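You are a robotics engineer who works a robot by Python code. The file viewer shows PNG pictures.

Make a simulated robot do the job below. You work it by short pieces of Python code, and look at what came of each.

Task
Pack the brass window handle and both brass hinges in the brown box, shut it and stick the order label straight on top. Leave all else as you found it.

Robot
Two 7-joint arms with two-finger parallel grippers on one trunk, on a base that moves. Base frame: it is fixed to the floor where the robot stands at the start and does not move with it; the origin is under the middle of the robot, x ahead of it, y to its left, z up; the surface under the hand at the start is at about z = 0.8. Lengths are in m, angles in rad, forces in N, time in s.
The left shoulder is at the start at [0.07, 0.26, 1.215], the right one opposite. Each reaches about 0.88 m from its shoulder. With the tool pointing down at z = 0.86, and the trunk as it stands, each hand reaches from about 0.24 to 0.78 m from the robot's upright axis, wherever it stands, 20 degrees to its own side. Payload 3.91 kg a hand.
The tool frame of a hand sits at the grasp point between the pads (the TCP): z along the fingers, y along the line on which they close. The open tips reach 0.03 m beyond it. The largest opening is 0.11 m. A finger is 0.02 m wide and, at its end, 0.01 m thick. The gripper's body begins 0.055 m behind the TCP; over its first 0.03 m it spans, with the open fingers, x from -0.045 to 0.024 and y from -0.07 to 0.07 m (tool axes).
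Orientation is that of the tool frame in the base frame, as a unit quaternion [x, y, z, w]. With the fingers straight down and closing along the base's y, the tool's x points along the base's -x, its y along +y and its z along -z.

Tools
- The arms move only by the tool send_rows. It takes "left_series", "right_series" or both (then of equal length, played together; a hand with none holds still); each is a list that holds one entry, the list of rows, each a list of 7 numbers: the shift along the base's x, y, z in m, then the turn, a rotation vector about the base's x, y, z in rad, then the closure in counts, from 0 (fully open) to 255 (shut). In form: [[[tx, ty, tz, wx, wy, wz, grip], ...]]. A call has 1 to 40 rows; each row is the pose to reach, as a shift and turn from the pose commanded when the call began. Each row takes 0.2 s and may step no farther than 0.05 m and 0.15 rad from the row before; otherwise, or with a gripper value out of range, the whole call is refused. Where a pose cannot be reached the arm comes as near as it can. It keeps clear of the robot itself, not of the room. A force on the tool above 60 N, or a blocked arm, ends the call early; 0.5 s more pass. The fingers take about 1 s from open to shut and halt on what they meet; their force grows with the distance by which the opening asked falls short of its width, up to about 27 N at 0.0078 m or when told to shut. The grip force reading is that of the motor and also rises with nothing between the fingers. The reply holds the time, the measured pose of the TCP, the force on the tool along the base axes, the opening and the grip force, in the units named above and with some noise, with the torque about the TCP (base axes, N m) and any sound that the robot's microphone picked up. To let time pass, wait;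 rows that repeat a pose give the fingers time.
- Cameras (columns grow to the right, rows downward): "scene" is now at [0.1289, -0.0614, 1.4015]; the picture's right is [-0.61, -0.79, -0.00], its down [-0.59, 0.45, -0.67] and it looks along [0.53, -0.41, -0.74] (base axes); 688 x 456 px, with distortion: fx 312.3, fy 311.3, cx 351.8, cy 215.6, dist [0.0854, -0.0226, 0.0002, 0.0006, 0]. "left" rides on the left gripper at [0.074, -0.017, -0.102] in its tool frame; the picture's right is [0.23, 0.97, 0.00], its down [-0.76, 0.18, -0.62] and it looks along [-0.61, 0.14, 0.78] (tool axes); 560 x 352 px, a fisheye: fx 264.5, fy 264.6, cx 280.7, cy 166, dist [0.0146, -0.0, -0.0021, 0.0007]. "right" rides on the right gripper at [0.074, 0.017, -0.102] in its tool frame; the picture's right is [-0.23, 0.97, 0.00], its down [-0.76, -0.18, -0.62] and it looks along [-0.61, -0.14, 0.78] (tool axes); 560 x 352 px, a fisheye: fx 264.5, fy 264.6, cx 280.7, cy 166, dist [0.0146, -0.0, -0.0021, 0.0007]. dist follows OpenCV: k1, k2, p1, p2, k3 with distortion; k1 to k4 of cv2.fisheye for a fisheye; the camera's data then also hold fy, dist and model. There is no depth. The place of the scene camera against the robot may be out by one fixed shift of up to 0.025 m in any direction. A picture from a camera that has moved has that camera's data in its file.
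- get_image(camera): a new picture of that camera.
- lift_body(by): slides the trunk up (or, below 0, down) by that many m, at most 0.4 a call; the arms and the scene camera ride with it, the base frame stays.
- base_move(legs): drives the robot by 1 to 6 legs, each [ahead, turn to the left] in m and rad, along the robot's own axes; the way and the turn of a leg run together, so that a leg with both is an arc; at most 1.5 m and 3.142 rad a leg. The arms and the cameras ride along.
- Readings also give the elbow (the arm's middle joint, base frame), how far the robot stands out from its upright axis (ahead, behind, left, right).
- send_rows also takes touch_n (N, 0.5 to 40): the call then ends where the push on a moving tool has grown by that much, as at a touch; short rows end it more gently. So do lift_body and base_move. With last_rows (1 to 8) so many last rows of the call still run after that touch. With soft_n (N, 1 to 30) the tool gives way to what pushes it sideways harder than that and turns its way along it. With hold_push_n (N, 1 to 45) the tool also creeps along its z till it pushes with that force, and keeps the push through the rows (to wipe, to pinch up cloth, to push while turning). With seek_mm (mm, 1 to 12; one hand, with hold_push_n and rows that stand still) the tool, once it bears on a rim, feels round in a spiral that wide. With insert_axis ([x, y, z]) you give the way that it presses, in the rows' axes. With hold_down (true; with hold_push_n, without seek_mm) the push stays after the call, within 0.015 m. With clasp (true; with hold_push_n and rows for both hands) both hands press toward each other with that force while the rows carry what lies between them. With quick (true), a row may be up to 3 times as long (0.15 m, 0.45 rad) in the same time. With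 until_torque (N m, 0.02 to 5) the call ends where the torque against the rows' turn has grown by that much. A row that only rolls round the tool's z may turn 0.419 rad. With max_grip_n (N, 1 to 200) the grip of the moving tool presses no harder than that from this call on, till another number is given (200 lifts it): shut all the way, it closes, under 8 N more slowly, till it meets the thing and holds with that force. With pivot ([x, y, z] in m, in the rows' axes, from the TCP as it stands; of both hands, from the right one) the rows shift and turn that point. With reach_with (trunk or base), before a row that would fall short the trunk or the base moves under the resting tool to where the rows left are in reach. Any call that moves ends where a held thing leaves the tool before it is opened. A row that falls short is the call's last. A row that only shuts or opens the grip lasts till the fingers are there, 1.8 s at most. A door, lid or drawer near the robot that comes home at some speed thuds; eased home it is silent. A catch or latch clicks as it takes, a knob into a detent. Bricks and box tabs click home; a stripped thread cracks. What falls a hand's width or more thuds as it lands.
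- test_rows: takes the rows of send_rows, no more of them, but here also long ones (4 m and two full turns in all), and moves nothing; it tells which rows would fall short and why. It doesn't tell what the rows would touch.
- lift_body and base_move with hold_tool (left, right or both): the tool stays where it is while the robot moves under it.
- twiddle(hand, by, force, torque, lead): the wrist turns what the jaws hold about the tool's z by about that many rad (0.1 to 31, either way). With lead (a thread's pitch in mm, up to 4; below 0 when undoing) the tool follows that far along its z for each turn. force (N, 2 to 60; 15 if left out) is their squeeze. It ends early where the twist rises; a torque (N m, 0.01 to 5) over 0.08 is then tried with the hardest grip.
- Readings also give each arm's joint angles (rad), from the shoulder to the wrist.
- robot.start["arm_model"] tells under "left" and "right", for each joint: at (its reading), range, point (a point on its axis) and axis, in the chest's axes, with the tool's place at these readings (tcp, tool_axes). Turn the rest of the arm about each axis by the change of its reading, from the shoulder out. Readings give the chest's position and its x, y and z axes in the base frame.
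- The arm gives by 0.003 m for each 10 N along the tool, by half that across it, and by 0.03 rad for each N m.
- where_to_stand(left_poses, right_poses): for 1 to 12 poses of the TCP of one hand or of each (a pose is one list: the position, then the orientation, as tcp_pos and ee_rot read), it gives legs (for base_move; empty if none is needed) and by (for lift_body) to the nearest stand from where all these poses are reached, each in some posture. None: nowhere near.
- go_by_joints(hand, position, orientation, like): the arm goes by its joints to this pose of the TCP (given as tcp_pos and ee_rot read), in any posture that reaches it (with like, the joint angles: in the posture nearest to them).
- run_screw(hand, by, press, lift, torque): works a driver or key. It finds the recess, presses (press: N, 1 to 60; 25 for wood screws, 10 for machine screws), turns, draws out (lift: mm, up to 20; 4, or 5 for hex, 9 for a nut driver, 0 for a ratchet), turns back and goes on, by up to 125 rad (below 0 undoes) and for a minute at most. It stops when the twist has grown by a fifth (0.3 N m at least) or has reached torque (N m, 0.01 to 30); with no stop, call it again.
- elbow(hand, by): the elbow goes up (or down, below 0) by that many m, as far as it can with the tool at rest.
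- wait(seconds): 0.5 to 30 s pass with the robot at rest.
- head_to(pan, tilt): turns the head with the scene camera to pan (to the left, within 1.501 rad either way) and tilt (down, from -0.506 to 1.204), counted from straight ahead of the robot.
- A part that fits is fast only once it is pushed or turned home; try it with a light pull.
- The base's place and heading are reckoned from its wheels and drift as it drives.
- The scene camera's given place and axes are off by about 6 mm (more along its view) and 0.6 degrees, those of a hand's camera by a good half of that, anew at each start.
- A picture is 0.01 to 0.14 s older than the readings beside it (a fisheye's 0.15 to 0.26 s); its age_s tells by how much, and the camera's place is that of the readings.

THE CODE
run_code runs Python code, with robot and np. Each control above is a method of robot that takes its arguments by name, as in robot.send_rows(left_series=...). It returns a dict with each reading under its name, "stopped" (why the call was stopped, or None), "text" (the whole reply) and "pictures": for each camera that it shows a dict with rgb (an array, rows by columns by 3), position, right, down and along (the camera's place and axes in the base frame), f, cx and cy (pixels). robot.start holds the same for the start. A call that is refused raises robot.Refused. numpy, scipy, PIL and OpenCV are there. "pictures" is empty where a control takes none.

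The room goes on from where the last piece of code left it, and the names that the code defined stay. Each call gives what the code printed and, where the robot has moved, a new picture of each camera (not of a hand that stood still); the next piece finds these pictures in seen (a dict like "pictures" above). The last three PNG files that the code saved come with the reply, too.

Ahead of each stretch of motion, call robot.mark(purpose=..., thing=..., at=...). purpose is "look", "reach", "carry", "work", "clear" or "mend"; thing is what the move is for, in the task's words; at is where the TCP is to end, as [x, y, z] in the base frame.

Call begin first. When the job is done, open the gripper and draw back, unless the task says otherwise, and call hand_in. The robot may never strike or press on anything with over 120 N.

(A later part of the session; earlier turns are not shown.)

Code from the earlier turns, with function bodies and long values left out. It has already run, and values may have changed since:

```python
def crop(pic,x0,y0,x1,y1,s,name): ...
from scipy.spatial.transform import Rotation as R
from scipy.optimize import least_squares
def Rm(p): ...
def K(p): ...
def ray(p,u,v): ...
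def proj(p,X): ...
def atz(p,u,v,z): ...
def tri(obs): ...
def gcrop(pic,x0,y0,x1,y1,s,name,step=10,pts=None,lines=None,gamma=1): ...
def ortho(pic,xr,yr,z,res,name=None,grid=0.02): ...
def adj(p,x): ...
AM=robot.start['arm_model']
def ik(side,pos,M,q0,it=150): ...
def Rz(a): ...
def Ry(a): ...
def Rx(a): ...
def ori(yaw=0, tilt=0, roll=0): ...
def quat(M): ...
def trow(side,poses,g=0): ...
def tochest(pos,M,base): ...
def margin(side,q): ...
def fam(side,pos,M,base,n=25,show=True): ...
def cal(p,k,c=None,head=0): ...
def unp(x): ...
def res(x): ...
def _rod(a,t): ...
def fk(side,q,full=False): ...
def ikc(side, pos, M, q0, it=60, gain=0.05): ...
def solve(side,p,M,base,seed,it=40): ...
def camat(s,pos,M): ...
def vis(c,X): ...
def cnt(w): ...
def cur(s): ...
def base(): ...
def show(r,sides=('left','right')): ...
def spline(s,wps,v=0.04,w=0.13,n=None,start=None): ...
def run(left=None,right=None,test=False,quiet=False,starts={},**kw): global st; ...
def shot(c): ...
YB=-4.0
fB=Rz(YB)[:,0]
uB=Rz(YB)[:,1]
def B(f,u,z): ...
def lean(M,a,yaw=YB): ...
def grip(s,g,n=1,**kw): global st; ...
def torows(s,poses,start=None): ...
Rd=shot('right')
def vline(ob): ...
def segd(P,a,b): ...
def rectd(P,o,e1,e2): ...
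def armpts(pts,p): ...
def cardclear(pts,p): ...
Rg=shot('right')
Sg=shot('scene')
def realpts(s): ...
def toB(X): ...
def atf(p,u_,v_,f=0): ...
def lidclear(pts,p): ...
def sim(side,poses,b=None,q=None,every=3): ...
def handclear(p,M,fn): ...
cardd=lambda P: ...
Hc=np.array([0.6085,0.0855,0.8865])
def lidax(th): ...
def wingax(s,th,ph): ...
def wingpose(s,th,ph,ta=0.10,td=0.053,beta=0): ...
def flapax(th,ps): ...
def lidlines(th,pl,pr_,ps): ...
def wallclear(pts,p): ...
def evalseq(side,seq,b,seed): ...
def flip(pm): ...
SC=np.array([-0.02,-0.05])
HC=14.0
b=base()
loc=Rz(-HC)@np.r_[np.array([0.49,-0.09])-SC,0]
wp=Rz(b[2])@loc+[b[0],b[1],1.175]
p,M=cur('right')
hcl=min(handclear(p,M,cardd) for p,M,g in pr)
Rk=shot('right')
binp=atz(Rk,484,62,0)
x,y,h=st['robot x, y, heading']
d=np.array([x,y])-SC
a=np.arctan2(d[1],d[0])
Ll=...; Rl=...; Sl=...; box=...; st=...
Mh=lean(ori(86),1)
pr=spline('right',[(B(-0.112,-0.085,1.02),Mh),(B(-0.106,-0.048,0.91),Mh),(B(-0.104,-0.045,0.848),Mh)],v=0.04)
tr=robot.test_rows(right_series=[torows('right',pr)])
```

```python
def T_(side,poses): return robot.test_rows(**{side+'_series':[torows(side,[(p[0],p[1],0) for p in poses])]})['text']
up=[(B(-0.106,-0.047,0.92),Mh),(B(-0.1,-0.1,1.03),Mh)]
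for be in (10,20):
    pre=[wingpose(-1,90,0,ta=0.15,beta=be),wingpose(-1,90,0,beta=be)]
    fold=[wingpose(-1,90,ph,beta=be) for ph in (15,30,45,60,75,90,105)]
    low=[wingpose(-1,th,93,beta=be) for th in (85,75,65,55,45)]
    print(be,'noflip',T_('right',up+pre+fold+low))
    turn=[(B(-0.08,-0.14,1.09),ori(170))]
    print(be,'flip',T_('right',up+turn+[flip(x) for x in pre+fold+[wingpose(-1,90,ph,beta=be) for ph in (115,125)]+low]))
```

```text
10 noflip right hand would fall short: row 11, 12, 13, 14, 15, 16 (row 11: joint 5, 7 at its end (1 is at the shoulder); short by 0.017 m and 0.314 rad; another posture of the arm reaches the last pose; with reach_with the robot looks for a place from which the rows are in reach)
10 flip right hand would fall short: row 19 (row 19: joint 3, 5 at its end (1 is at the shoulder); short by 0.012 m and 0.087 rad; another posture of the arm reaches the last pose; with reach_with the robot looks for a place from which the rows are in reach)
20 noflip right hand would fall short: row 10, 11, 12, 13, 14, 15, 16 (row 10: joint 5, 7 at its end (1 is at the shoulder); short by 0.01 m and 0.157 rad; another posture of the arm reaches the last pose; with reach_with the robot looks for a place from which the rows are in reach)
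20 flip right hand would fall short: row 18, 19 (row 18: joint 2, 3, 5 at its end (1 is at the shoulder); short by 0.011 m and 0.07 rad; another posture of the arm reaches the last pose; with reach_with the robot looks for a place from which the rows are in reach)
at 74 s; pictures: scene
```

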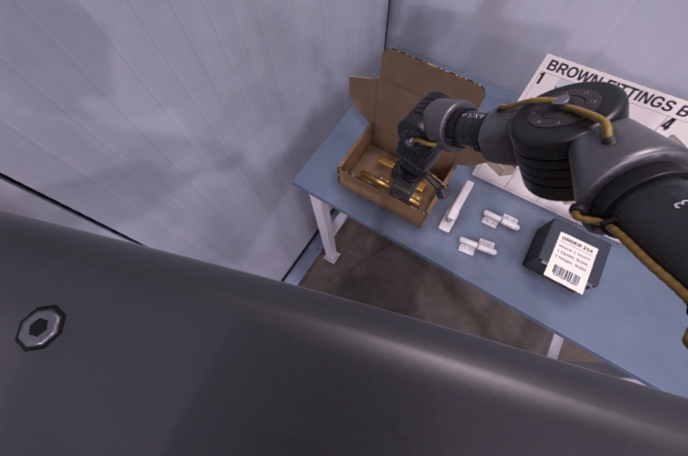

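```python
BE=17
robot.mark(purpose="clear",thing="brass hinge",at=B(-0.106,-0.047,0.92).tolist())
grip('right',cnt(0.028))
preR=flip(wingpose(-1,90,0,ta=0.16,td=0.06,beta=BE))
pr=spline('right',[(B(-0.106,-0.047,0.91),Mh),(B(-0.115,-0.09,1.0),ori(115),cnt(0.03)),(B(-0.11,-0.17,1.07),ori(190)),(preR[0],preR[1],cnt(0.04))],v=0.045,w=0.145)
def handpts(p,M):
    G=[[x,y,z] for x in (-0.045,0.024) for y in (-0.07,-0.035,0,0.035,0.07) for z in (-0.055,-0.085)]+[[x,y,0.03] for x in (-0.01,0.01) for y in (-0.03,0.03)]+[[x,y,z] for x in (0.05,0.098) for y in (-0.04,0.04) for z in (-0.08,-0.12)]
    return np.array(G)@M.T+p
lidd=lambda P:np.minimum(rectd(P,B(0,-0.11,0.888),0.22*uB,np.array([0,0,0.227])),rectd(P,B(0,-0.184,0.9),0.368*uB,np.array([0,0,0.118])))
print([round(lidd(handpts(p,M)).min(),3) for p,M,g in pr])
tr=robot.test_rows(right_series=[torows('right',pr)]); print(len(pr),tr['text'])
b=base(); q0=np.array(st['left_joint angles'])
for pos,M in [(B(-0.08,0.12,1.12),lean(ori(-94),25)),(B(-0.06,0.13,1.1),lean(ori(-94),15))]:
    q,e,m,pts=solve('left',pos,M,b,[0.6,0,0,1.3,-0.3,-1.7,-1.4],40); print(q.round(2),e,m)
    for s in np.linspace(0,1,9):
        p,Mq,pts,ax=fk('left',(1-s)*q0+s*q,True); Rb_=Rz(b[2]); o=np.array([b[0],b[1],b[3]]); p=Rb_@p+o; pts=pts@Rb_.T+o; H=handpts(p,Rb_@Mq)
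        print('   ',p.round(2),pts[3].round(2),'wall %.3f %.3f lid %.3f'%(wallclear(pts,p),0.28-((H-Hc)@uB).max(),lidd(H).min()))
```

```text
t 74.9 stopped: None
right pos [0.5001, 0.0491, 0.8366] rot [-0.682, 0.732, -0.007, 0.007] F [0.3, -0.1, 0.0] M [-0.02, -0.01, -0.01] w 0.0285 g 0.1 
   q [1.152, -0.182, -2.199, 0.763, -0.897, 0.051, 1.403] elbow [0.4077, -0.1164, 1.2472]
base [-0.0216, -0.046, 0.231] chest [-0.0179, -0.0447, 1.4119]
>> left_mean force: [0.01, -0.23, 0.35]
>> right_mean force: [-0.13, -0.17, -0.23]
>> right joints allow a turn about the tool's z of: [3.491, -4.712]
[np.float64(0.037), np.float64(0.037), np.float64(0.036), np.float64(0.037), np.float64(0.04), np.float64(0.042), np.float64(0.044), np.float64(0.046), np.float64(0.041), np.float64(0.037), np.float64(0.034), np.float64(0.033), np.float64(0.033), np.float64(0.035), np.float64(0.038), np.float64(0.043), np.float64(0.051), np.float64(0.059), np.float64(0.065), np.float64(0.062), np.float64(0.052), np.float64(0.042), np.float64(0.033), np.float64(0.027), np.float64(0.027), np.float64(0.034), np.float64(0.039)]
27 every row is in reach
[ 0.52 -0.13 -0.23  1.79  0.06 -1.89 -1.66] 1.5952880576268414e-07 0.11616378443894293
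    [0.64 0.12 1.57] [0.27 0.19 1.67] wall 0.119 0.184 lid 0.420
    [0.67 0.03 1.47] [0.31 0.21 1.61] wall 0.116 0.255 lid 0.332
    [ 0.67 -0.07  1.42] [0.35 0.21 1.54] wall 0.104 0.327 lid 0.295
    [ 0.66 -0.12  1.4 ] [0.37 0.22 1.46] wall 0.096 0.381 lid 0.263
    [ 0.66 -0.12  1.41] [0.37 0.23 1.38] wall 0.091 0.371 lid 0.245
    [ 0.67 -0.06  1.4 ] [0.35 0.23 1.3 ] wall 0.089 0.305 lid 0.218
    [0.67 0.04 1.34] [0.32 0.23 1.23] wall 0.092 0.218 lid 0.169
    [0.63 0.13 1.23] [0.27 0.23 1.16] wall 0.099 0.129 lid 0.077
    [0.54 0.21 1.12] [0.21 0.22 1.1 ] wall 0.109 0.062 lid 0.040
[ 0.62 -0.15 -0.18  1.57  0.01 -1.94 -1.65] 1.0276343369576409e-07 0.06706202833143515
    [0.64 0.12 1.57] [0.27 0.19 1.67] wall 0.119 0.184 lid 0.420
    [0.68 0.03 1.48] [0.31 0.2  1.61] wall 0.118 0.251 lid 0.348
    [ 0.69 -0.05  1.44] [0.34 0.21 1.55] wall 0.107 0.317 lid 0.318
    [ 0.69 -0.1   1.43] [0.36 0.22 1.48] wall 0.099 0.362 lid 0.288
    [ 0.7  -0.09  1.42] [0.37 0.22 1.4 ] wall 0.094 0.347 lid 0.264
    [ 0.71 -0.03  1.4 ] [0.36 0.23 1.33] wall 0.091 0.282 lid 0.228
    [0.7  0.06 1.33] [0.34 0.23 1.25] wall 0.093 0.198 lid 0.167
    [0.65 0.15 1.22] [0.3  0.23 1.19] wall 0.097 0.114 lid 0.067
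    [0.56 0.22 1.1 ] [0.24 0.22 1.13] wall 0.100 0.052 lid 0.025
at 75 s; pictures: scene, right
```

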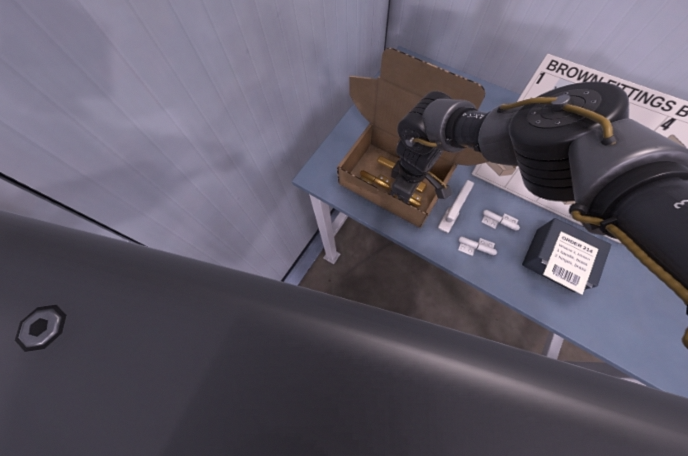

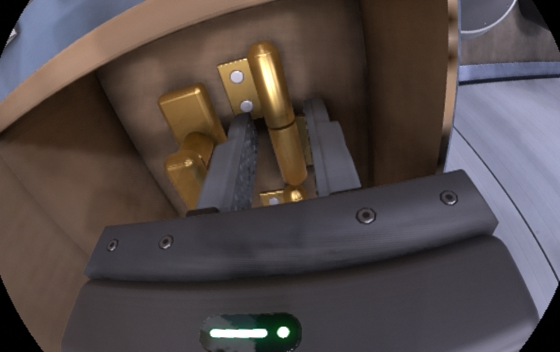

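```python
robot.mark(purpose="reach",thing="right side flap of the brown box's lid",at=flip(wingpose(-1,90,0,ta=0.103,beta=BE))[0].tolist())
run(right=pr)
Rm_=shot('right'); gcrop(Rm_,0,0,560,260,2.4,'a.png',20,lines=box+lidlines(90,0,0,0),gamma=0.8)
b=base(); q0=np.array(st['left_joint angles']); pL=cur('left')[0]
def jpath(side,q0,q,b,pr_=False):
    Rb_=Rz(b[2]); o=np.array([b[0],b[1],b[3]]); Ps=[];w=[];l=[];ym=[]
    for s in np.linspace(0,1,13):
        p,Mq,pts,ax=fk(side,(1-s)*q0+s*q,True); p=Rb_@p+o; pts=pts@Rb_.T+o; H=handpts(p,Rb_@Mq)
        Ps.append(p); w.append(min(wallclear(pts,p),0.28-((H-Hc)@uB).max())); l.append(lidd(H).min()); ym.append(H[:,1].min())
        if pr_: print('   ',p.round(2),pts[3].round(2))
    Ps=np.array(Ps); return 'dev %.2f wall %.2f lid %.2f ymin %.2f zmin %.2f'%(segd(Ps,Ps[0],Ps[-1]).max(),min(w),min(l),min(ym),Ps[:,2].min())
for pos,t in [((0.6,0.19,1.22),45),((0.6,0.19,1.22),60),((0.62,0.19,1.25),75),((0.68,0.19,1.22),45),((0.66,0.2,1.25),60)]:
    M=lean(ori(-94),t); q,e,m,pts=solve('left',np.array(pos),M,b,[0.6,0,0,1.3,-0.3,-1.5,-1.4],40); print(pos,t,q.round(2),round(m,2),jpath('left',q0,q,b))
    q,e=ik('left',*tochest(np.array(pos),M,b),[0.8,0.1,-0.8,1.3,-0.6,-1.3,-1.0]); print('      ',q.round(2),round(e,3),jpath('left',q0,q,b))
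```

```text
t 80.9 stopped: None
right pos [0.5963, -0.0949, 1.0745] rot [0.725, 0.672, 0.112, -0.101] F [0.3, 0.8, 0.0] M [0.04, -0.04, -0.02] w 0.0392 g 0.0 
   q [1.728, 0.478, -2.194, 1.576, -0.717, 0.178, -1.696] elbow [0.4853, -0.3512, 1.4466]
base [-0.0216, -0.046, 0.231] chest [-0.0165, -0.0458, 1.4091]
>> right joints allow a turn about the tool's z of: [5.061, -1.396]
(0.6, 0.19, 1.22) 45 [ 0.64 -0.2  -0.19  1.81 -0.06 -1.69 -1.57] 0.2 dev 0.30 wall 0.08 lid 0.06 ymin -0.20 zmin 1.22
       [ 0.69 -0.34  0.15  1.76 -0.89 -1.72 -1.08] 0.0 dev 0.31 wall 0.08 lid 0.06 ymin -0.21 zmin 1.22
(0.6, 0.19, 1.22) 60 [ 0.54 -0.11 -0.17  1.89 -0.45 -1.38 -1.18] 0.29 dev 0.30 wall 0.08 lid 0.06 ymin -0.19 zmin 1.22
       [ 0.6  -0.04 -0.19  1.87 -0.75 -1.36 -0.83] 0.0 dev 0.27 wall 0.06 lid 0.06 ymin -0.16 zmin 1.22
(0.62, 0.19, 1.25) 75 [ 0.59  0.12 -0.48  1.88 -0.09 -1.07 -1.13] 0.52 dev 0.27 wall 0.02 lid 0.10 ymin -0.15 zmin 1.25
       [ 0.71  0.29 -0.7   1.88 -0.09 -1.06 -0.85] 0.0 dev 0.22 wall -0.04 lid 0.10 ymin -0.10 zmin 1.25
(0.68, 0.19, 1.22) 45 [ 0.83 -0.19 -0.12  1.44 -0.41 -1.49 -1.25] 0.22 dev 0.25 wall 0.07 lid 0.09 ymin -0.16 zmin 1.22
       [ 0.87 -0.14 -0.1   1.39 -0.77 -1.46 -0.91] 0.0 dev 0.23 wall 0.07 lid 0.09 ymin -0.13 zmin 1.22
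(0.66, 0.2, 1.25) 60 [ 0.73 -0.09 -0.17  1.66 -0.49 -1.31 -1.11] 0.31 dev 0.27 wall 0.06 lid 0.11 ymin -0.17 zmin 1.25
       [ 0.77 -0.01 -0.23  1.64 -0.68 -1.28 -0.84] 0.0 dev 0.24 wall 0.05 lid 0.11 ymin -0.13 zmin 1.25
at 81 s; pictures: scene, right, a.png
```

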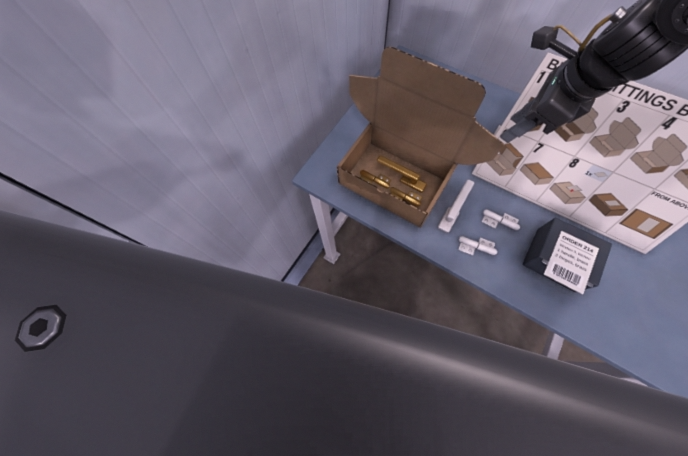

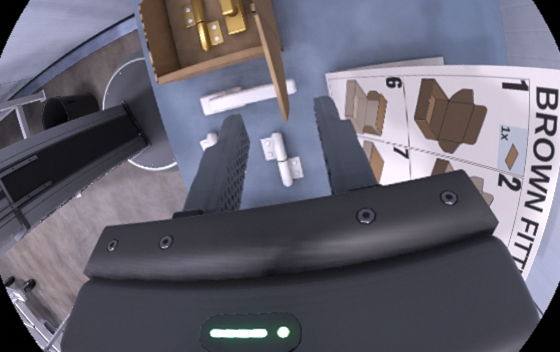

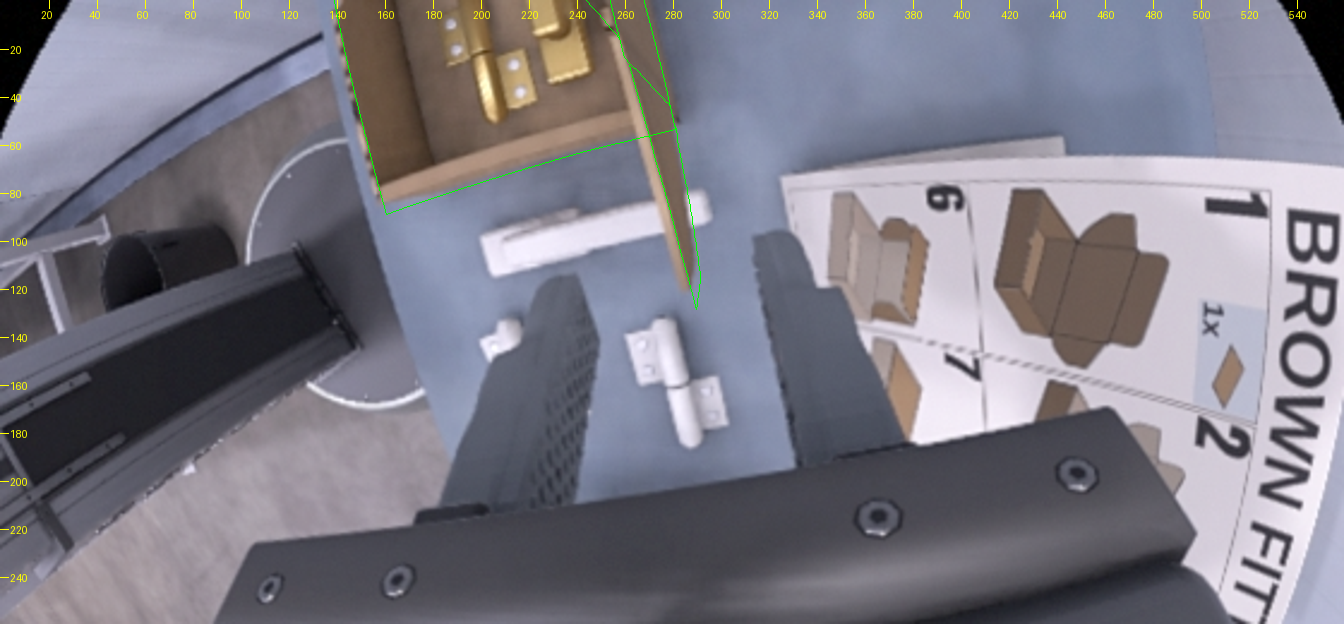

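```python
def selfmotion(side,pos,M,b,q,to=0.0,step=0.12):
    pc,Mc=tochest(np.array(pos),M,b); out=[]; q=np.array(q)
    lo,hi=np.array(AM[side]['range']).T; prev=None
    for k in range(70):
        p,Mq,pts,axs=fk(side,q,True); J=np.r_[np.cross(axs,p-pts).T,axs.T]; n=np.linalg.svd(J)[2][-1]
        if prev is None:
            if fk(side,q+0.01*n,True)[2][3][2]>pts[3][2]: n=-n
        elif n@prev<0: n=-n
        prev=n; P_=pts@Rz(b[2]).T+[b[0],b[1],b[3]]
        out.append((q.copy(),margin(side,q).min(),wallclear(P_,np.array(pos)),P_[3]))
        if margin(side,q+step*n).min()<0 or (len(out)>3 and out[-1][3][2]>out[-2][3][2]): break
        q,e=ik(side,pc,Mc,q+step*n,10)
    return out
pL,MLc=cur('left')
for pos,M in [(pL,MLc),((0.66,0.13,1.35),lean(ori(-110),60)),((0.7,0.15,1.3),lean(ori(-100),60)),((0.7,0.13,1.28),lean(ori(-100),45)),((0.66,0.1,1.28),lean(ori(-100),50))]:
    q,e,m,pts=solve('left',np.array(pos),M,b,q0,25); o=selfmotion('left',pos,M,b,q)
    print(pos,'start',q.round(2),pts[3].round(2),'end',o[-1][0].round(2),o[-1][3].round(2),'minm %.2f wall %.3f'%(min(a[1] for a in o),min(a[2] for a in o)))
```

```text
[0.6429 0.1184 1.5657] start [ 2.44 -0.19 -2.13  0.9  -1.16  0.41 -0.68] [0.26 0.19 1.68] end [ 2.3  -0.18 -1.71  0.69 -1.45  0.06 -0.95] [0.28 0.19 1.65] minm 0.02 wall 0.120
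(0.66, 0.13, 1.35) start [ 1.87  0.23 -1.72  1.59 -0.93 -0.61  0.67] [0.33 0.36 1.52] end [ 0.9  -0.22 -0.38  1.66  0.14 -1.53 -1.8 ] [0.31 0.2  1.2 ] minm 0.03 wall -0.050
(0.7, 0.15, 1.3) start [ 1.72  0.25 -1.68  1.44 -0.77 -0.63  0.58] [0.34 0.37 1.46] end [ 0.85 -0.26 -0.27  1.5   0.18 -1.33 -1.78] [0.3  0.19 1.19] minm 0.14 wall -0.055
(0.7, 0.13, 1.28) start [ 1.78  0.1  -1.72  1.21 -0.97 -0.33  0.66] [0.35 0.32 1.48] end [ 0.96 -0.28 -0.3   1.33  0.17 -1.54 -1.71] [0.32 0.18 1.23] minm 0.12 wall -0.002
(0.66, 0.1, 1.28) start [ 1.8   0.12 -1.74  1.47 -0.99 -0.51  0.86] [0.35 0.32 1.49] end [ 0.86 -0.23 -0.44  1.56  0.07 -1.57 -1.5 ] [0.3  0.19 1.19] minm 0.01 wall -0.013
at 81 s; pictures: none, as the robot has not moved
```

```python
for pos,M in [((0.72,0.07,1.39),lean(ori(-150),65)),((0.72,0.09,1.36),lean(ori(-130),58)),((0.7,0.06,1.33),lean(ori(-120),58)),((0.73,0.1,1.33),lean(ori(-120),58))]:
    q,e,m,pts=solve('left',np.array(pos),M,b,q0,25); o=selfmotion('left',pos,M,b,q)
    print(pos,'start',q.round(2),pts[3].round(2),'end',o[-1][0].round(2),o[-1][3].round(2),'minm %.2f wall %.3f'%(min(a[1] for a in o[:-2]),min(a[2] for a in o)))
    pl=spline('left',[(pos,M,cnt(0.04))],v=0.045,w=0.14); print(len(pl),robot.test_rows(left_series=[torows('left',pl)])['text'])
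```

```text
(0.72, 0.07, 1.39) start [ 1.92  0.02 -1.79  1.27 -0.8  -0.53 -0.11] [0.35 0.28 1.53] end [ 1.06 -0.34 -0.43  1.34  0.34 -1.3  -2.6 ] [0.34 0.16 1.26] minm 0.10 wall 0.019
8 every row is in reach
(0.72, 0.09, 1.36) start [ 1.87  0.04 -1.74  1.22 -0.87 -0.44  0.19] [0.35 0.29 1.52] end [ 1.05 -0.33 -0.37  1.31  0.27 -1.39 -2.24] [0.34 0.17 1.26] minm 0.10 wall 0.016
10 every row is in reach
(0.7, 0.06, 1.33) start [ 1.83  0.01 -1.73  1.3  -0.9  -0.55  0.44] [0.36 0.28 1.5 ] end [ 0.98 -0.32 -0.51  1.38  0.37 -1.39 -2.05] [0.32 0.16 1.23] minm 0.11 wall 0.026
11 every row is in reach
(0.73, 0.1, 1.33) start [ 1.8   0.06 -1.72  1.19 -0.82 -0.48  0.28] [0.35 0.3  1.49] end [ 1.01 -0.33 -0.34  1.28  0.25 -1.31 -2.09] [0.33 0.17 1.24] minm 0.11 wall 0.009
11 every row is in reach
at 81 s; pictures: scene
```

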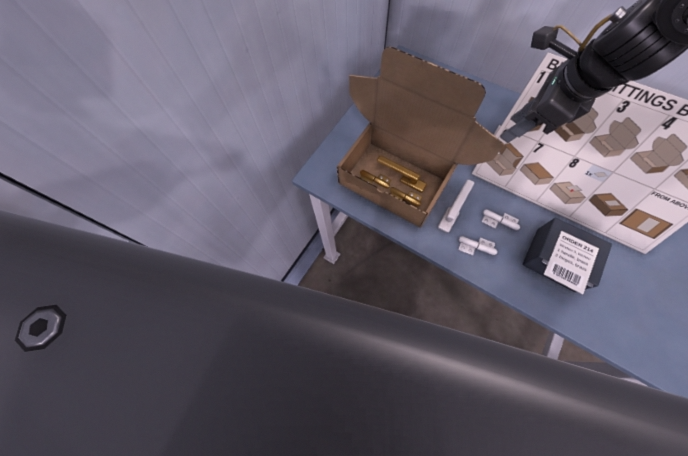

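```python
pos,M=np.array((0.76,0.07,1.35)),lean(ori(-125),60)
q,e,m,pts=solve('left',pos,M,b,q0,25); o=selfmotion('left',pos,M,b,q); wc=min(a[2] for a in o)
print(q.round(2),pts[3].round(2),'end',o[-1][0].round(2),o[-1][3].round(2),'minm %.2f wall %.3f'%(min(a[1] for a in o[:-2]),wc))
pl=spline('left',[(pos,M,cnt(0.04))],v=0.045,w=0.14); tx=robot.test_rows(left_series=[torows('left',pl)])['text']; print(tx)
if 'every row' in tx and wc>0.04:
    robot.mark(purpose="reach",thing="left side flap of the brown box's lid",at=wingpose(1,90,0)[0].tolist())
    run(left=pl)
    o=selfmotion('left',*cur('left'),base(),st['left_joint angles']); wc=min(a[2] for a in o); print(wc,o[-1])
    if wc>0.04:
        st=robot.elbow(hand='left',by=float(o[-1][3][2]+0.004-st['left_elbow'][2])); show(st,['left'])
```

```text
[ 1.8  -0.07 -1.72  0.97 -0.77 -0.42  0.12] [0.36 0.25 1.49] end [ 1.11 -0.4  -0.32  1.08  0.28 -1.18 -2.18] [0.34 0.15 1.28] minm 0.05 wall 0.054
every row is in reach
t 83.4 stopped: None
left pos [0.7588, 0.0706, 1.3512] rot [0.769, 0.398, 0.427, 0.261] F [0.8, -1.0, 0.3] M [-0.03, 0.0, -0.02] w 0.0399 g 0.1 
   q [1.817, -0.063, -1.761, 0.99, -0.759, -0.407, 0.15] elbow [0.3587, 0.2556, 1.4957]
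base [-0.0216, -0.046, 0.231] chest [-0.0166, -0.0451, 1.4103]
>> left joints allow a turn about the tool's z of: [3.84, -4.887]
0.05165542607583301 (array([ 1.1083, -0.3833, -0.333 ,  1.0874,  0.2427, -1.1911, -2.1323]), np.float64(0.018164985891928276), np.float64(0.11949419849641943), array([0.3416, 0.1516, 1.2818]))
t 85.8 stopped: None
left pos [0.7591, 0.0709, 1.3507] rot [0.769, 0.398, 0.425, 0.264] F [0.7, -0.1, 0.1] M [0.04, 0.0, 0.0] w 0.0399 g 0.1 
   q [1.152, -0.258, -0.452, 1.094, -0.164, -1.192, -1.632] elbow [0.3485, 0.1946, 1.2892]
base [-0.0216, -0.046, 0.231] chest [-0.0161, -0.0464, 1.4126]
at 86 s; pictures: scene, left
```

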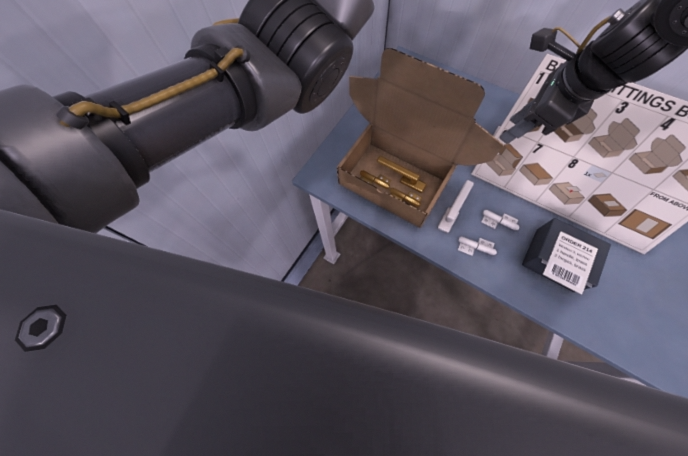

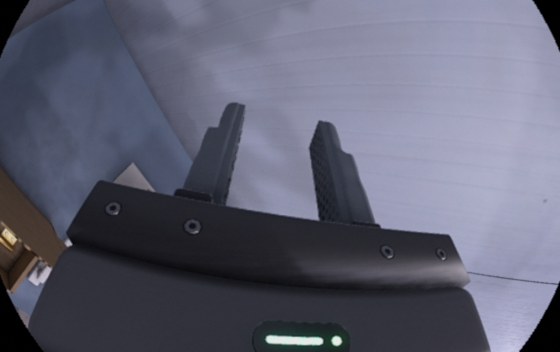

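```python
def simw(side,poses,q=None,every=2):
    b=base(); q=np.array(q if q is not None else st[side+'_joint angles'])
    for i,(p,M,g) in enumerate(poses):
        q,e,m,pts=solve(side,p,M,b,q,8); H=handpts(p,M)
        if i%every==0 or i==len(poses)-1 or e>1e-3: print(i,p.round(3),'e %.3f m %.2f'%(e,m),q.round(2),'elb',pts[3].round(2),'wall arm %.3f hand %.3f lid %.3f %.3f'%(wallclear(pts,p),0.28-((H-Hc)@uB).max(),lidd(H).min(),lidclear(pts,p)))
pinL=wingpose(1,90,0,ta=0.098,td=0.055)
w1=(B(0.04,0.12,1.2),lean(ori(-100),30))
pl=spline('left',[w1,(pinL[0]+[0.004,0,0.07],lean(pinL[1],10)),pinL],v=0.04,w=0.12)
simw('left',pl); run(left=pl,test=True)
run(left=spline('left',[w1],v=0.04,w=0.12)); print(wallclear(realpts('left'),cur('left')[0]))
Ln=shot('left'); gcrop(Ln,0,0,560,260,2.4,'a.png',20,lines=box+lidlines(90,0,0,0),gamma=0.8)
```

```text
0 [0.747 0.086 1.339] e 0.000 m 0.16 [ 1.11 -0.24 -0.42  1.16 -0.21 -1.27 -1.59] elb [0.35 0.2  1.28] wall arm 0.118 hand 0.165 lid 0.190 0.229
2 [0.71  0.132 1.296] e 0.000 m 0.17 [ 1.   -0.23 -0.27  1.31 -0.29 -1.49 -1.54] elb [0.33 0.21 1.24] wall arm 0.114 hand 0.123 lid 0.157 0.200
4 [0.678 0.173 1.246] e 0.000 m 0.17 [ 0.91 -0.23 -0.15  1.37 -0.3  -1.64 -1.54] elb [0.31 0.21 1.21] wall arm 0.116 hand 0.085 lid 0.105 0.160
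6 [0.653 0.208 1.191] e 0.000 m 0.18 [ 0.85 -0.22 -0.06  1.36 -0.26 -1.75 -1.55] elb [0.3  0.21 1.19] wall arm 0.096 hand 0.054 lid 0.043 0.115
8 [0.632 0.242 1.129] e 0.000 m 0.21 [ 0.82 -0.17 -0.03  1.26 -0.22 -1.8  -1.57] elb [0.29 0.23 1.18] wall arm 0.070 hand 0.023 lid 0.040 0.070
10 [0.622 0.252 1.06 ] e 0.000 m 0.24 [ 0.84 -0.14 -0.05  1.02 -0.19 -1.76 -1.55] elb [0.3  0.24 1.19] wall arm 0.061 hand 0.015 lid 0.013 0.025
12 [0.62  0.252 1.014] e 0.000 m 0.27 [ 0.91 -0.13 -0.08  0.75 -0.18 -1.67 -1.54] elb [0.31 0.24 1.21] wall arm 0.060 hand 0.015 lid 0.012 0.012
13 rows: every row is in reach
t 87.8 stopped: None
left pos [0.6553, 0.2027, 1.2003] rot [0.741, 0.62, 0.186, 0.177] F [-0.8, 0.1, -0.4] M [0.01, 0.0, -0.03] w 0.0399 g 0.1 
   q [0.859, -0.22, -0.086, 1.374, -0.209, -1.733, -1.576] elbow [0.3029, 0.2114, 1.1957]
base [-0.0216, -0.046, 0.231] chest [-0.016, -0.0459, 1.4126]
>> left joints allow a turn about the tool's z of: [2.443, -5.76]
0.10293356882111494
at 88 s; pictures: scene, left, a.png
```

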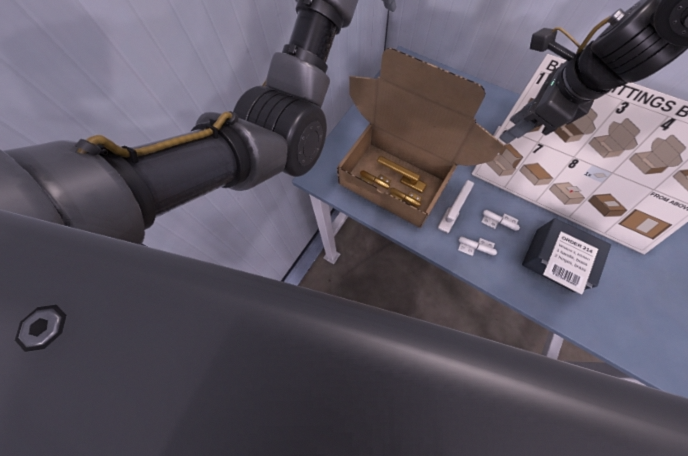

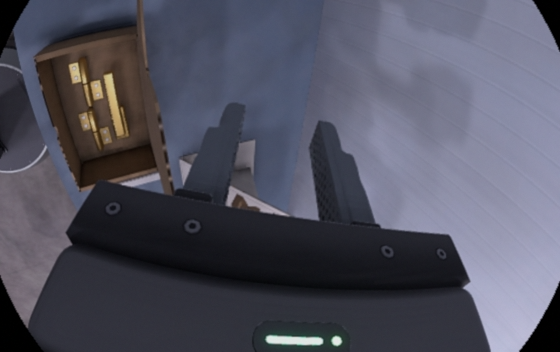

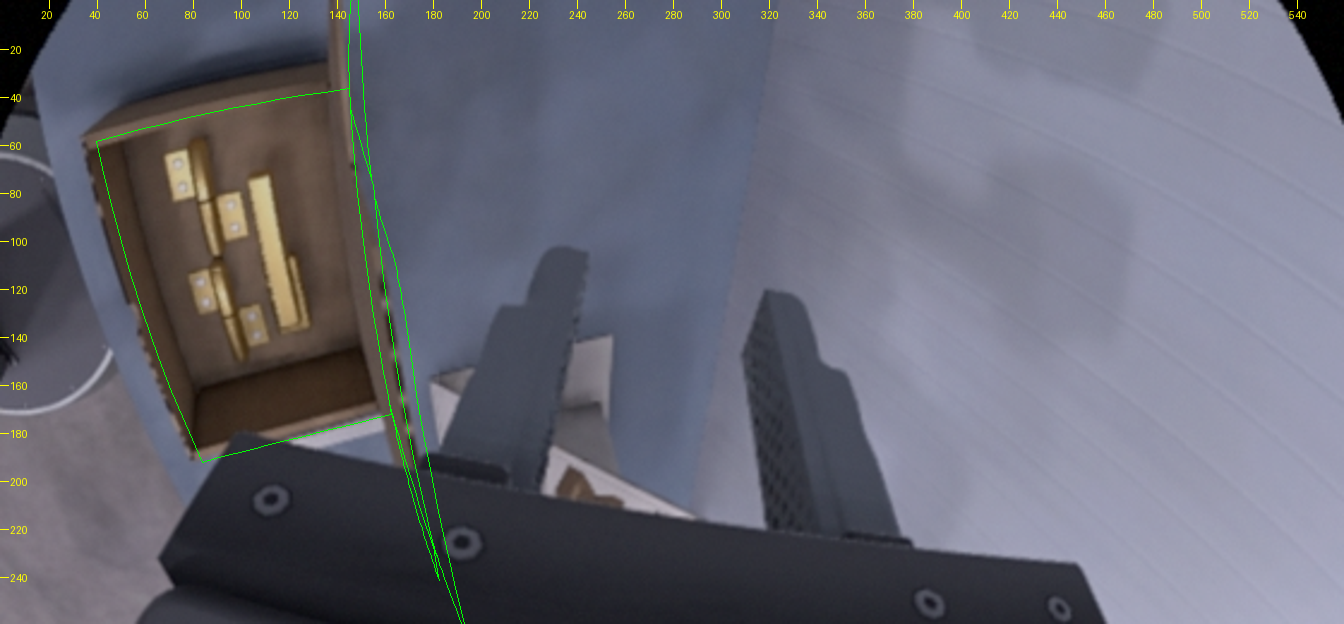

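```python
x,e=vline([(Sl,70,209),(Rl,415,124),(Rk,420,145),(Rg,545,134),(Rd,505,130)]); print('seam',x,e,toB(np.r_[x,0]))
x,e=vline([(Sl,386.5,20),(Ll,235,40),(Sg,442,35),(Rk,130,195)]); print('corner',x,e,toB(np.r_[x,0]))
p,M=cur('left'); print(proj(Ln,[p+M@[a,b_*0.021,0.03] for a in (0.01,-0.01) for b_ in (-1,1)]))
gcrop(Ln,20,0,200,220,5,'a.png',10,gamma=0.6)
gcrop(Rm_,130,0,310,130,7,'b.png',10,gamma=0.7)
gcrop(Sl,325,40,515,235,6,'c.png',10,gamma=0.7)
```

```text
seam [0.0934 0.4397] [-0.0039  0.0141  0.0006  0.001  -0.0125] [-0.5385  0.3174 -0.8865]
corner [1.0958 0.3872] [ 0.0031 -0.0033 -0.0012  0.0015] [ 0.4651  0.335  -0.8865]
[[242.1925 104.3458]
 [316.2942 119.7019]
 [237.0794 134.7461]
 [306.3897 148.1587]]
at 88 s; pictures: a.png, b.png, c.png
```

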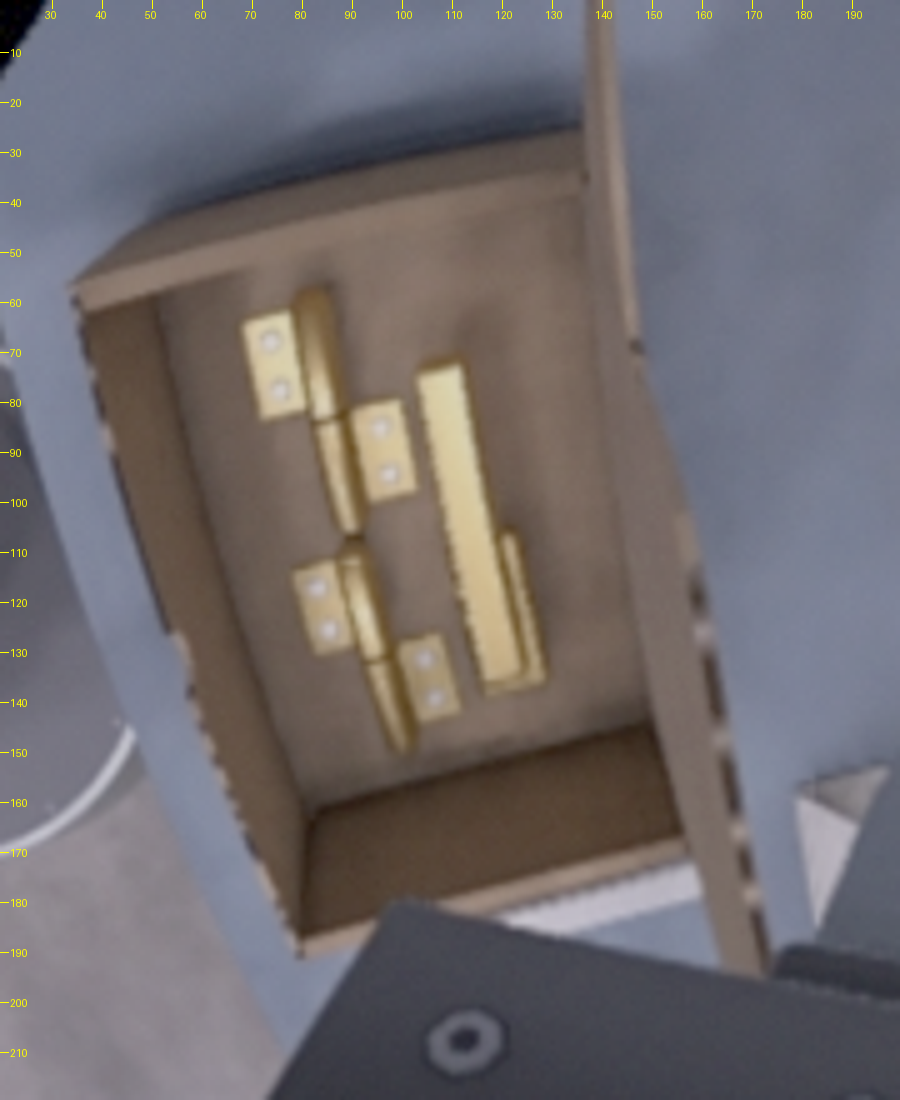

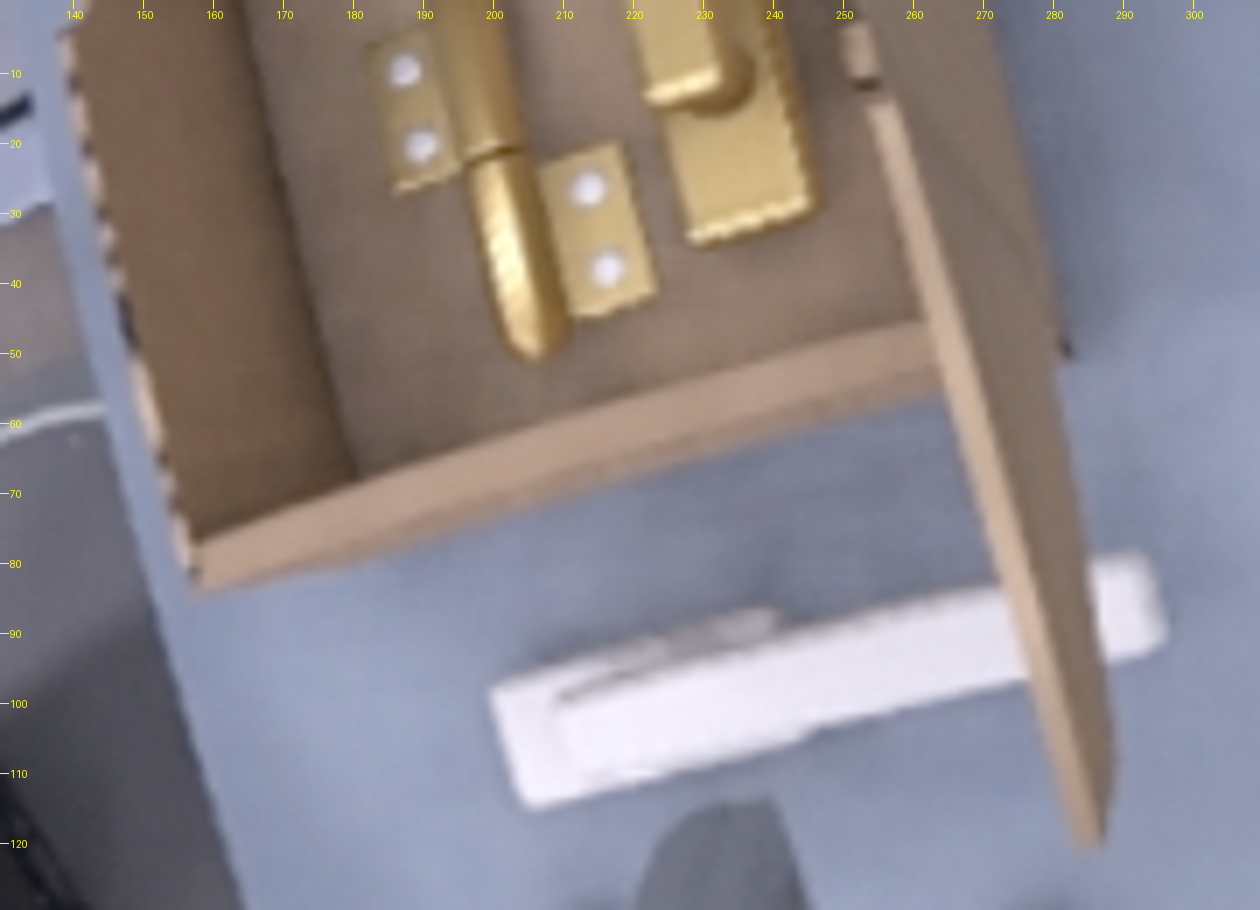

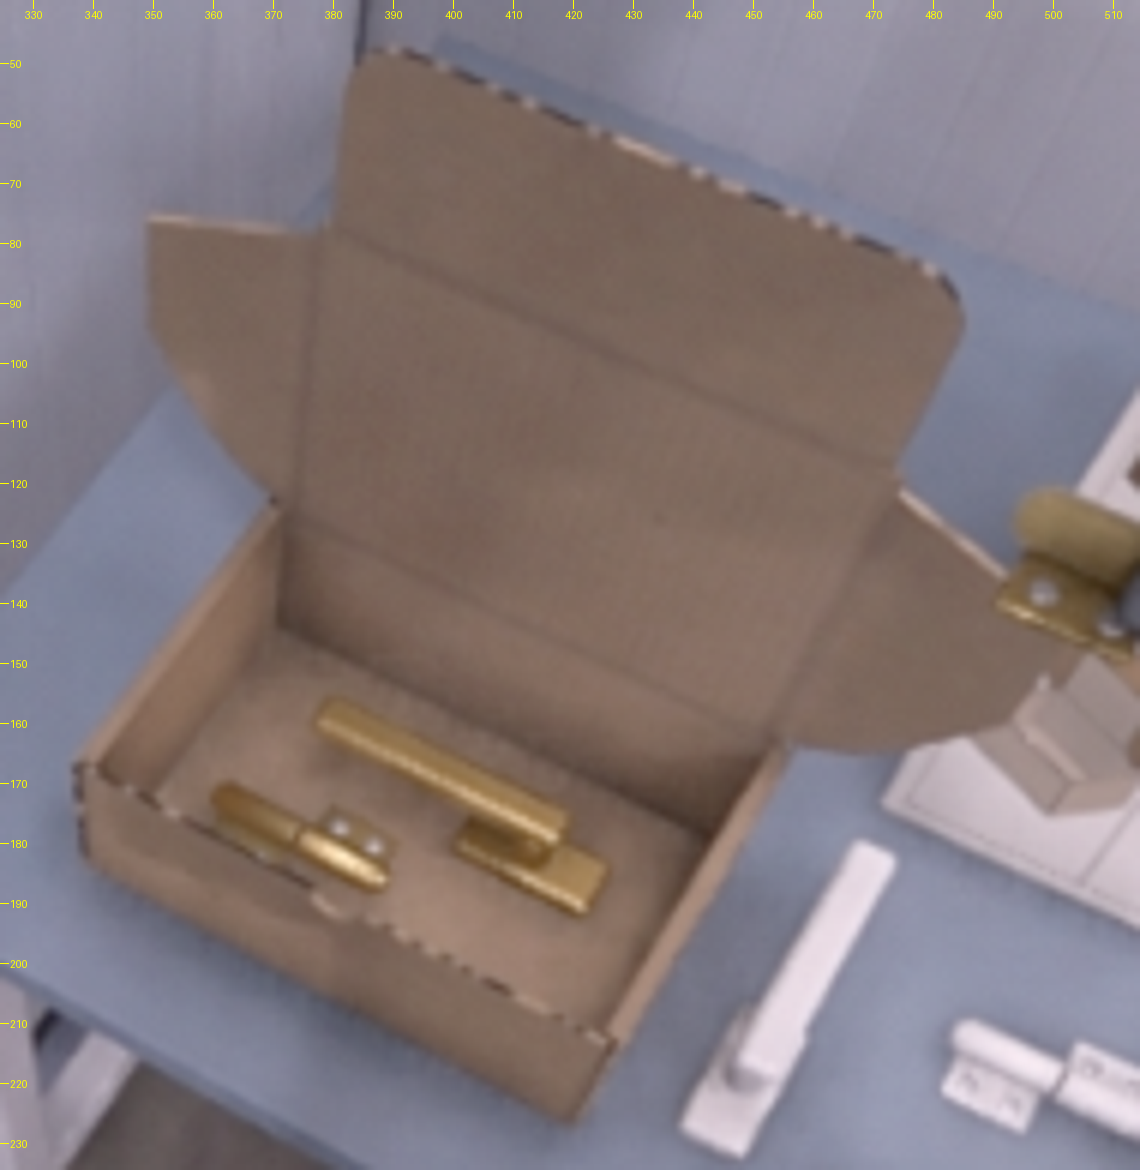

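```python
for a,b_ in zip([(187.3,9.5),(189.7,20.3),(213.5,26.5),(216.3,38)],[(83,117),(85.5,125.3),(104.3,131.3),(106.3,139)]): X,e=tri([(Rm_,*a),(Ln,*b_)]); print(toB(X),e)
OB={'Ln':(Ln,'L',{'FLt':(33.5,56),'BLt':(136.5,34.5),'FRt':(79.5,191),'FRi':(81.5,162.5),'BRi':(149.5,144),'FLb':(50.5,42.5),'lidL':(146.5,68),'s1':(83,117),'s2':(85.5,125.3),'s3':(104.3,131.3),'s4':(106.3,139)}),
 'Rm':(Rm_,'R',{'FRt':(157,84),'BRt':(282,50),'wR':(285,121),'lidR':(253,10),'s1':(187.3,9.5),'s2':(189.7,20.3),'s3':(213.5,26.5),'s4':(216.3,38)}),
 'Rl':(Rl,'R',{'FRt':(324.3,65),'FRb':(318.5,54),'wR':(190,84),'FLt':(342,183)}),
 'Sl':(Sl,'S',{'FLt':(337,166.5),'FRt':(427,213.5),'BRt':(456,163),'BLt':(370,123),'FRb':(420,226.5),'FLb':(338,182),'wL':(349,75.5),'BLi':(371,144)})}
def model(x):
    hx,hy,hz,yaw,Wd,D,Hh,wa,wd,la=x[:10]; Rr=Rz(yaw); F=lambda f,u,z:np.array([hx,hy,hz])+Rr@[f,u,z]
    m={'FLt':F(-D,Wd,0),'FRt':F(-D,-Wd,0),'BLt':F(0.0015,Wd,0),'BRt':F(0.0015,-Wd,0),'FLb':F(-D,Wd,-Hh),'FRb':F(-D,-Wd,-Hh),'FRi':F(-D+0.003,-Wd+0.01,-Hh+0.003),'BRi':F(-0.0015,-Wd+0.01,-Hh+0.003),'BLi':F(-0.0015,Wd-0.01,-Hh+0.003),
       'lidL':F(0,0.113,la),'lidR':F(0,-0.113,la),'wR':F(0,-wd,wa),'wL':F(0,wd,wa)}
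    for i in range(4): m['s%d'%(i+1)]=np.r_[x[10+2*i:12+2*i],hz-Hh+0.006]
    return m
def cadj(p,x):
    M=Rm(p);q=dict(p);q['position']=p['position']+M@x[:3];q['right'],q['down'],q['along']=(M@R.from_rotvec(x[3:]).as_matrix()).T;return q
pL_,ML_=cur('left'); pR_,MR_=cur('right')
def res(x):
    m=model(x); cx={'L':x[18:24],'R':x[24:30],'S':x[30:36]}; r=[]
    for k,(p,c,o) in OB.items():
        r+=list(((proj(cadj(p,cx[c]),[m[n] for n in o])-np.array(list(o.values())))/0.8).ravel())
    r+=list((proj(cadj(Ln,cx['L']),[pL_+ML_@[0.01,s*0.02,0.03] for s in (-1,1)]).mean(0)-[281,112])/1.0)
    r+=list((proj(cadj(Rm_,cx['R']),[pR_+MR_@[0.01,s*0.02,0.03] for s in (-1,1)]).mean(0)-[276.5,105.5])/1.0)
    for c in 'LR': r+=list(cx[c][:3]/0.003)+list(cx[c][3:]/0.008)
    r+=list(cx['S'][:3]/0.008)+list(cx['S'][3:]/0.008)+[(x[2]-x[6]-0.801)/0.002]
    return np.array(r)
x0=np.r_[Hc,YB,0.1235,0.158,0.084,0.119,0.185,0.153,np.tile([0.5,0.04],4),np.zeros(18)]
sol=least_squares(res,x0,loss='soft_l1'); print(sol.x[:10],sol.cost); print(sol.x[18:].reshape(3,6)); print(np.round(res(sol.x),1))
```

```text
[-0.1271 -0.0139 -0.0765] [[-2.2, 1.0], [1.7, -0.9]]
[-0.1273 -0.0318 -0.0771] [[-2.0, 0.9], [1.5, -0.9]]
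[-0.0939 -0.0538 -0.0776] [[-2.2, 0.9], [1.6, -0.8]]
[-0.0943 -0.0719 -0.0789] [[-2.2, 0.9], [1.5, -0.8]]
[ 0.6058  0.0919  0.8812 -3.3161  0.1241  0.1571  0.0815  0.1253  0.1855  0.1561] 29.09309670224963
[[-0.0028  0.      0.0029  0.0037  0.014   0.0059]
 [ 0.0012  0.0005  0.006   0.0042  0.0025 -0.0077]
 [-0.0022  0.0047 -0.0053 -0.0019 -0.0033 -0.0043]]
[ 0.2 -0.7  3.2 -3.4 -0.2 -0.  -0.3 -1.5  1.3 -0.3 -3.7  1.4  0.1  1.8  0.1 -0.  -0.1  0.2  0.1  0.2  0.2  0.6  1.9  0.3 -3.3 -3.1 -0.1 -0.5 -0.1
  2.  -0.   0.   0.1 -0.2 -0.1 -0.2 -0.2 -0.4  0.2  1.8 -0.7 -0.6 -0.6 -0.4  1.4  0.9  0.3 -0.2  0.2 -0.  -0.1  1.1 -0.8 -0.2  0.3 -0.   0.8  0.8
 -0.3 -0.3 -0.6 -0.6 -0.7 -0.2  0.9  0.  -0.9  0.   1.   0.5  1.8  0.7  0.4  0.2  2.   0.5  0.3 -1.  -0.3  0.6 -0.7 -0.2 -0.4 -0.5 -0.7]
at 88 s; pictures: none, as the robot has not moved
```

```python
cx={'left':sol.x[18:24]*0.9,'right':sol.x[24:30]*0.7,'scene':sol.x[30:36]}
def shot(c):
    p=robot.get_image(camera=c)['pictures'][c]; return cadj(cal(p,c,head=base()[2]),cx[c])
def setbox(h,yaw):
    global Hc,YB,fB,uB,box
    Hc=np.array(h,float);YB=yaw;fB=Rz(YB)[:,0];uB=Rz(YB)[:,1];z=Hc[2]
    box=[[B(-0.157,-0.124,z),B(-0.157,0.124,z),B(0,0.124,z),B(0,-0.124,z),B(-0.157,-0.124,z)]]
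setbox([0.6055,0.091,0.883],-3.4); LA=0.155
WP=[(0,0.01),(0.02,0.037),(0.04,0.056),(0.069,0.073),(0.123,0.073),(0.149,0.001),(0,0)]
def wallclear(pts,p):
    Ps,rs=armpts(pts,p); return (0.31-(Ps-Hc)@uB-rs).min()
def WL(th,ph,ta=0.103): return wingpose(1,th,ph,ta=ta,td=0.057,beta=12)
def WR(th,ph,ta=0.105): return flip(wingpose(-1,th,ph,ta=ta,td=0.055,beta=BE))
preL=WL(90,0,0.147)
pl=spline('left',[(preL[0]+[0.008,-0.01,0.06],lean(preL[1],10)),preL],v=0.035,w=0.11)
pr=spline('right',[WR(90,0,0.147)],n=len(pl))
simw('left',pl); run(left=pl,right=pr,test=True)
fold=list(range(0,101,10))
print(robot.test_rows(left_series=[torows('left',[(*preL,0)]+[(*WL(90,ph),0) for ph in fold+[105,110]]+[(*WL(th,93),0) for th in (80,70,60,50)])],right_series=[torows('right',[(*WR(90,0,0.147),0)]+[(*WR(90,ph),0) for ph in fold+[105,110]]+[(*WR(th,93),0) for th in (80,70,60,50)])])['text'])
```

```text
0 [0.65  0.212 1.194] e 0.000 m 0.17 [ 0.86 -0.23 -0.03  1.37 -0.2  -1.77 -1.61] elb [0.3  0.21 1.2 ] wall arm 0.128 hand 0.052 lid 0.045 0.118
2 [0.636 0.238 1.163] e 0.000 m 0.15 [ 0.87 -0.23  0.09  1.28 -0.16 -1.86 -1.7 ] elb [0.31 0.21 1.2 ] wall arm 0.091 hand 0.019 lid 0.028 0.100
4 [0.624 0.255 1.122] e 0.000 m 0.12 [ 0.89 -0.21  0.19  1.14 -0.11 -1.89 -1.75] elb [0.31 0.22 1.2 ] wall arm 0.056 hand -0.005 lid 0.042 0.078
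6 [0.617 0.264 1.074] e 0.000 m 0.16 [ 0.92 -0.17  0.17  0.92 -0.09 -1.85 -1.75] elb [0.31 0.24 1.21] wall arm 0.047 hand -0.015 lid 0.036 0.053
7 [0.616 0.266 1.059] e 0.000 m 0.18 [ 0.93 -0.16  0.16  0.85 -0.09 -1.82 -1.74] elb [0.32 0.24 1.21] wall arm 0.045 hand -0.016 lid 0.032 0.047
8 rows: every row is in reach
left hand would fall short: row 12, 13, 14, 15, 16 (row 12: the arm would meet the robot's body; short by 0.011 m and 0.175 rad; another posture of the arm reaches the last pose; with reach_with the robot looks for a place from which the rows are in reach)
right hand would fall short: row 18 (row 18: joint 2, 3, 5 at its end (1 is at the shoulder); short by 0.016 m and 0.14 rad; another posture of the arm reaches the last pose; with reach_with the robot looks for a place from which the rows are in reach)
at 88 s; pictures: scene
```

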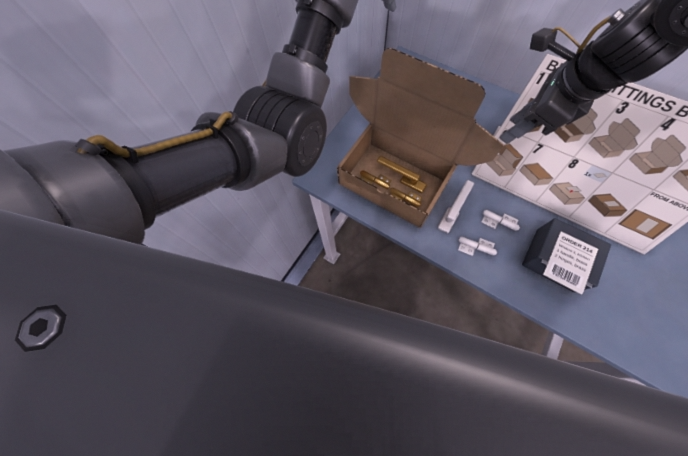

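```python
def WL(th,ph,ta=0.103): return wingpose(1,th,ph,ta=ta,td=0.057,beta=10)
preL=WL(90,0,0.147)
pl=spline('left',[(preL[0]+[0.008,-0.01,0.06],lean(preL[1],10)),preL],v=0.035,w=0.11)
pr=spline('right',[WR(90,0,0.147)],n=len(pl))
run(left=pl,right=pr)
print(wallclear(realpts('left'),cur('left')[0]))
Lo=shot('left'); Ro=shot('right')
gcrop(Lo,100,0,460,240,3.6,'a.png',20,lines=box+lidlines(90,0,0,0),gamma=0.7)
gcrop(Ro,100,0,460,240,3.6,'b.png',20,lines=box+lidlines(90,0,0,0),gamma=0.7)
```

```text
t 89.6 stopped: None
left pos [0.617, 0.2652, 1.0572] rot [0.725, 0.683, -0.06, 0.059] F [-0.1, 0.6, -0.7] M [0.01, 0.0, 0.0] w 0.0399 g 0.0 
   q [0.93, -0.154, 0.143, 0.846, -0.178, -1.81, -1.646] elbow [0.3151, 0.2447, 1.2122]
right pos [0.5961, -0.0848, 1.0592] rot [0.72, 0.679, 0.104, -0.1] F [-0.1, 0.6, 0.8] M [-0.02, -0.02, 0.01] w 0.0392 g 0.1 
   q [1.681, 0.442, -2.178, 1.531, -0.726, 0.171, -1.719] elbow [0.4863, -0.3377, 1.4328]
base [-0.0216, -0.046, 0.231] chest [-0.0159, -0.046, 1.4126]
>> left joints allow a turn about the tool's z of: [2.094, -1.571]
>> right joints allow a turn about the tool's z of: [5.061, -1.396]
0.05399305635184283
at 90 s; pictures: scene, right, left, a.png, b.png
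```

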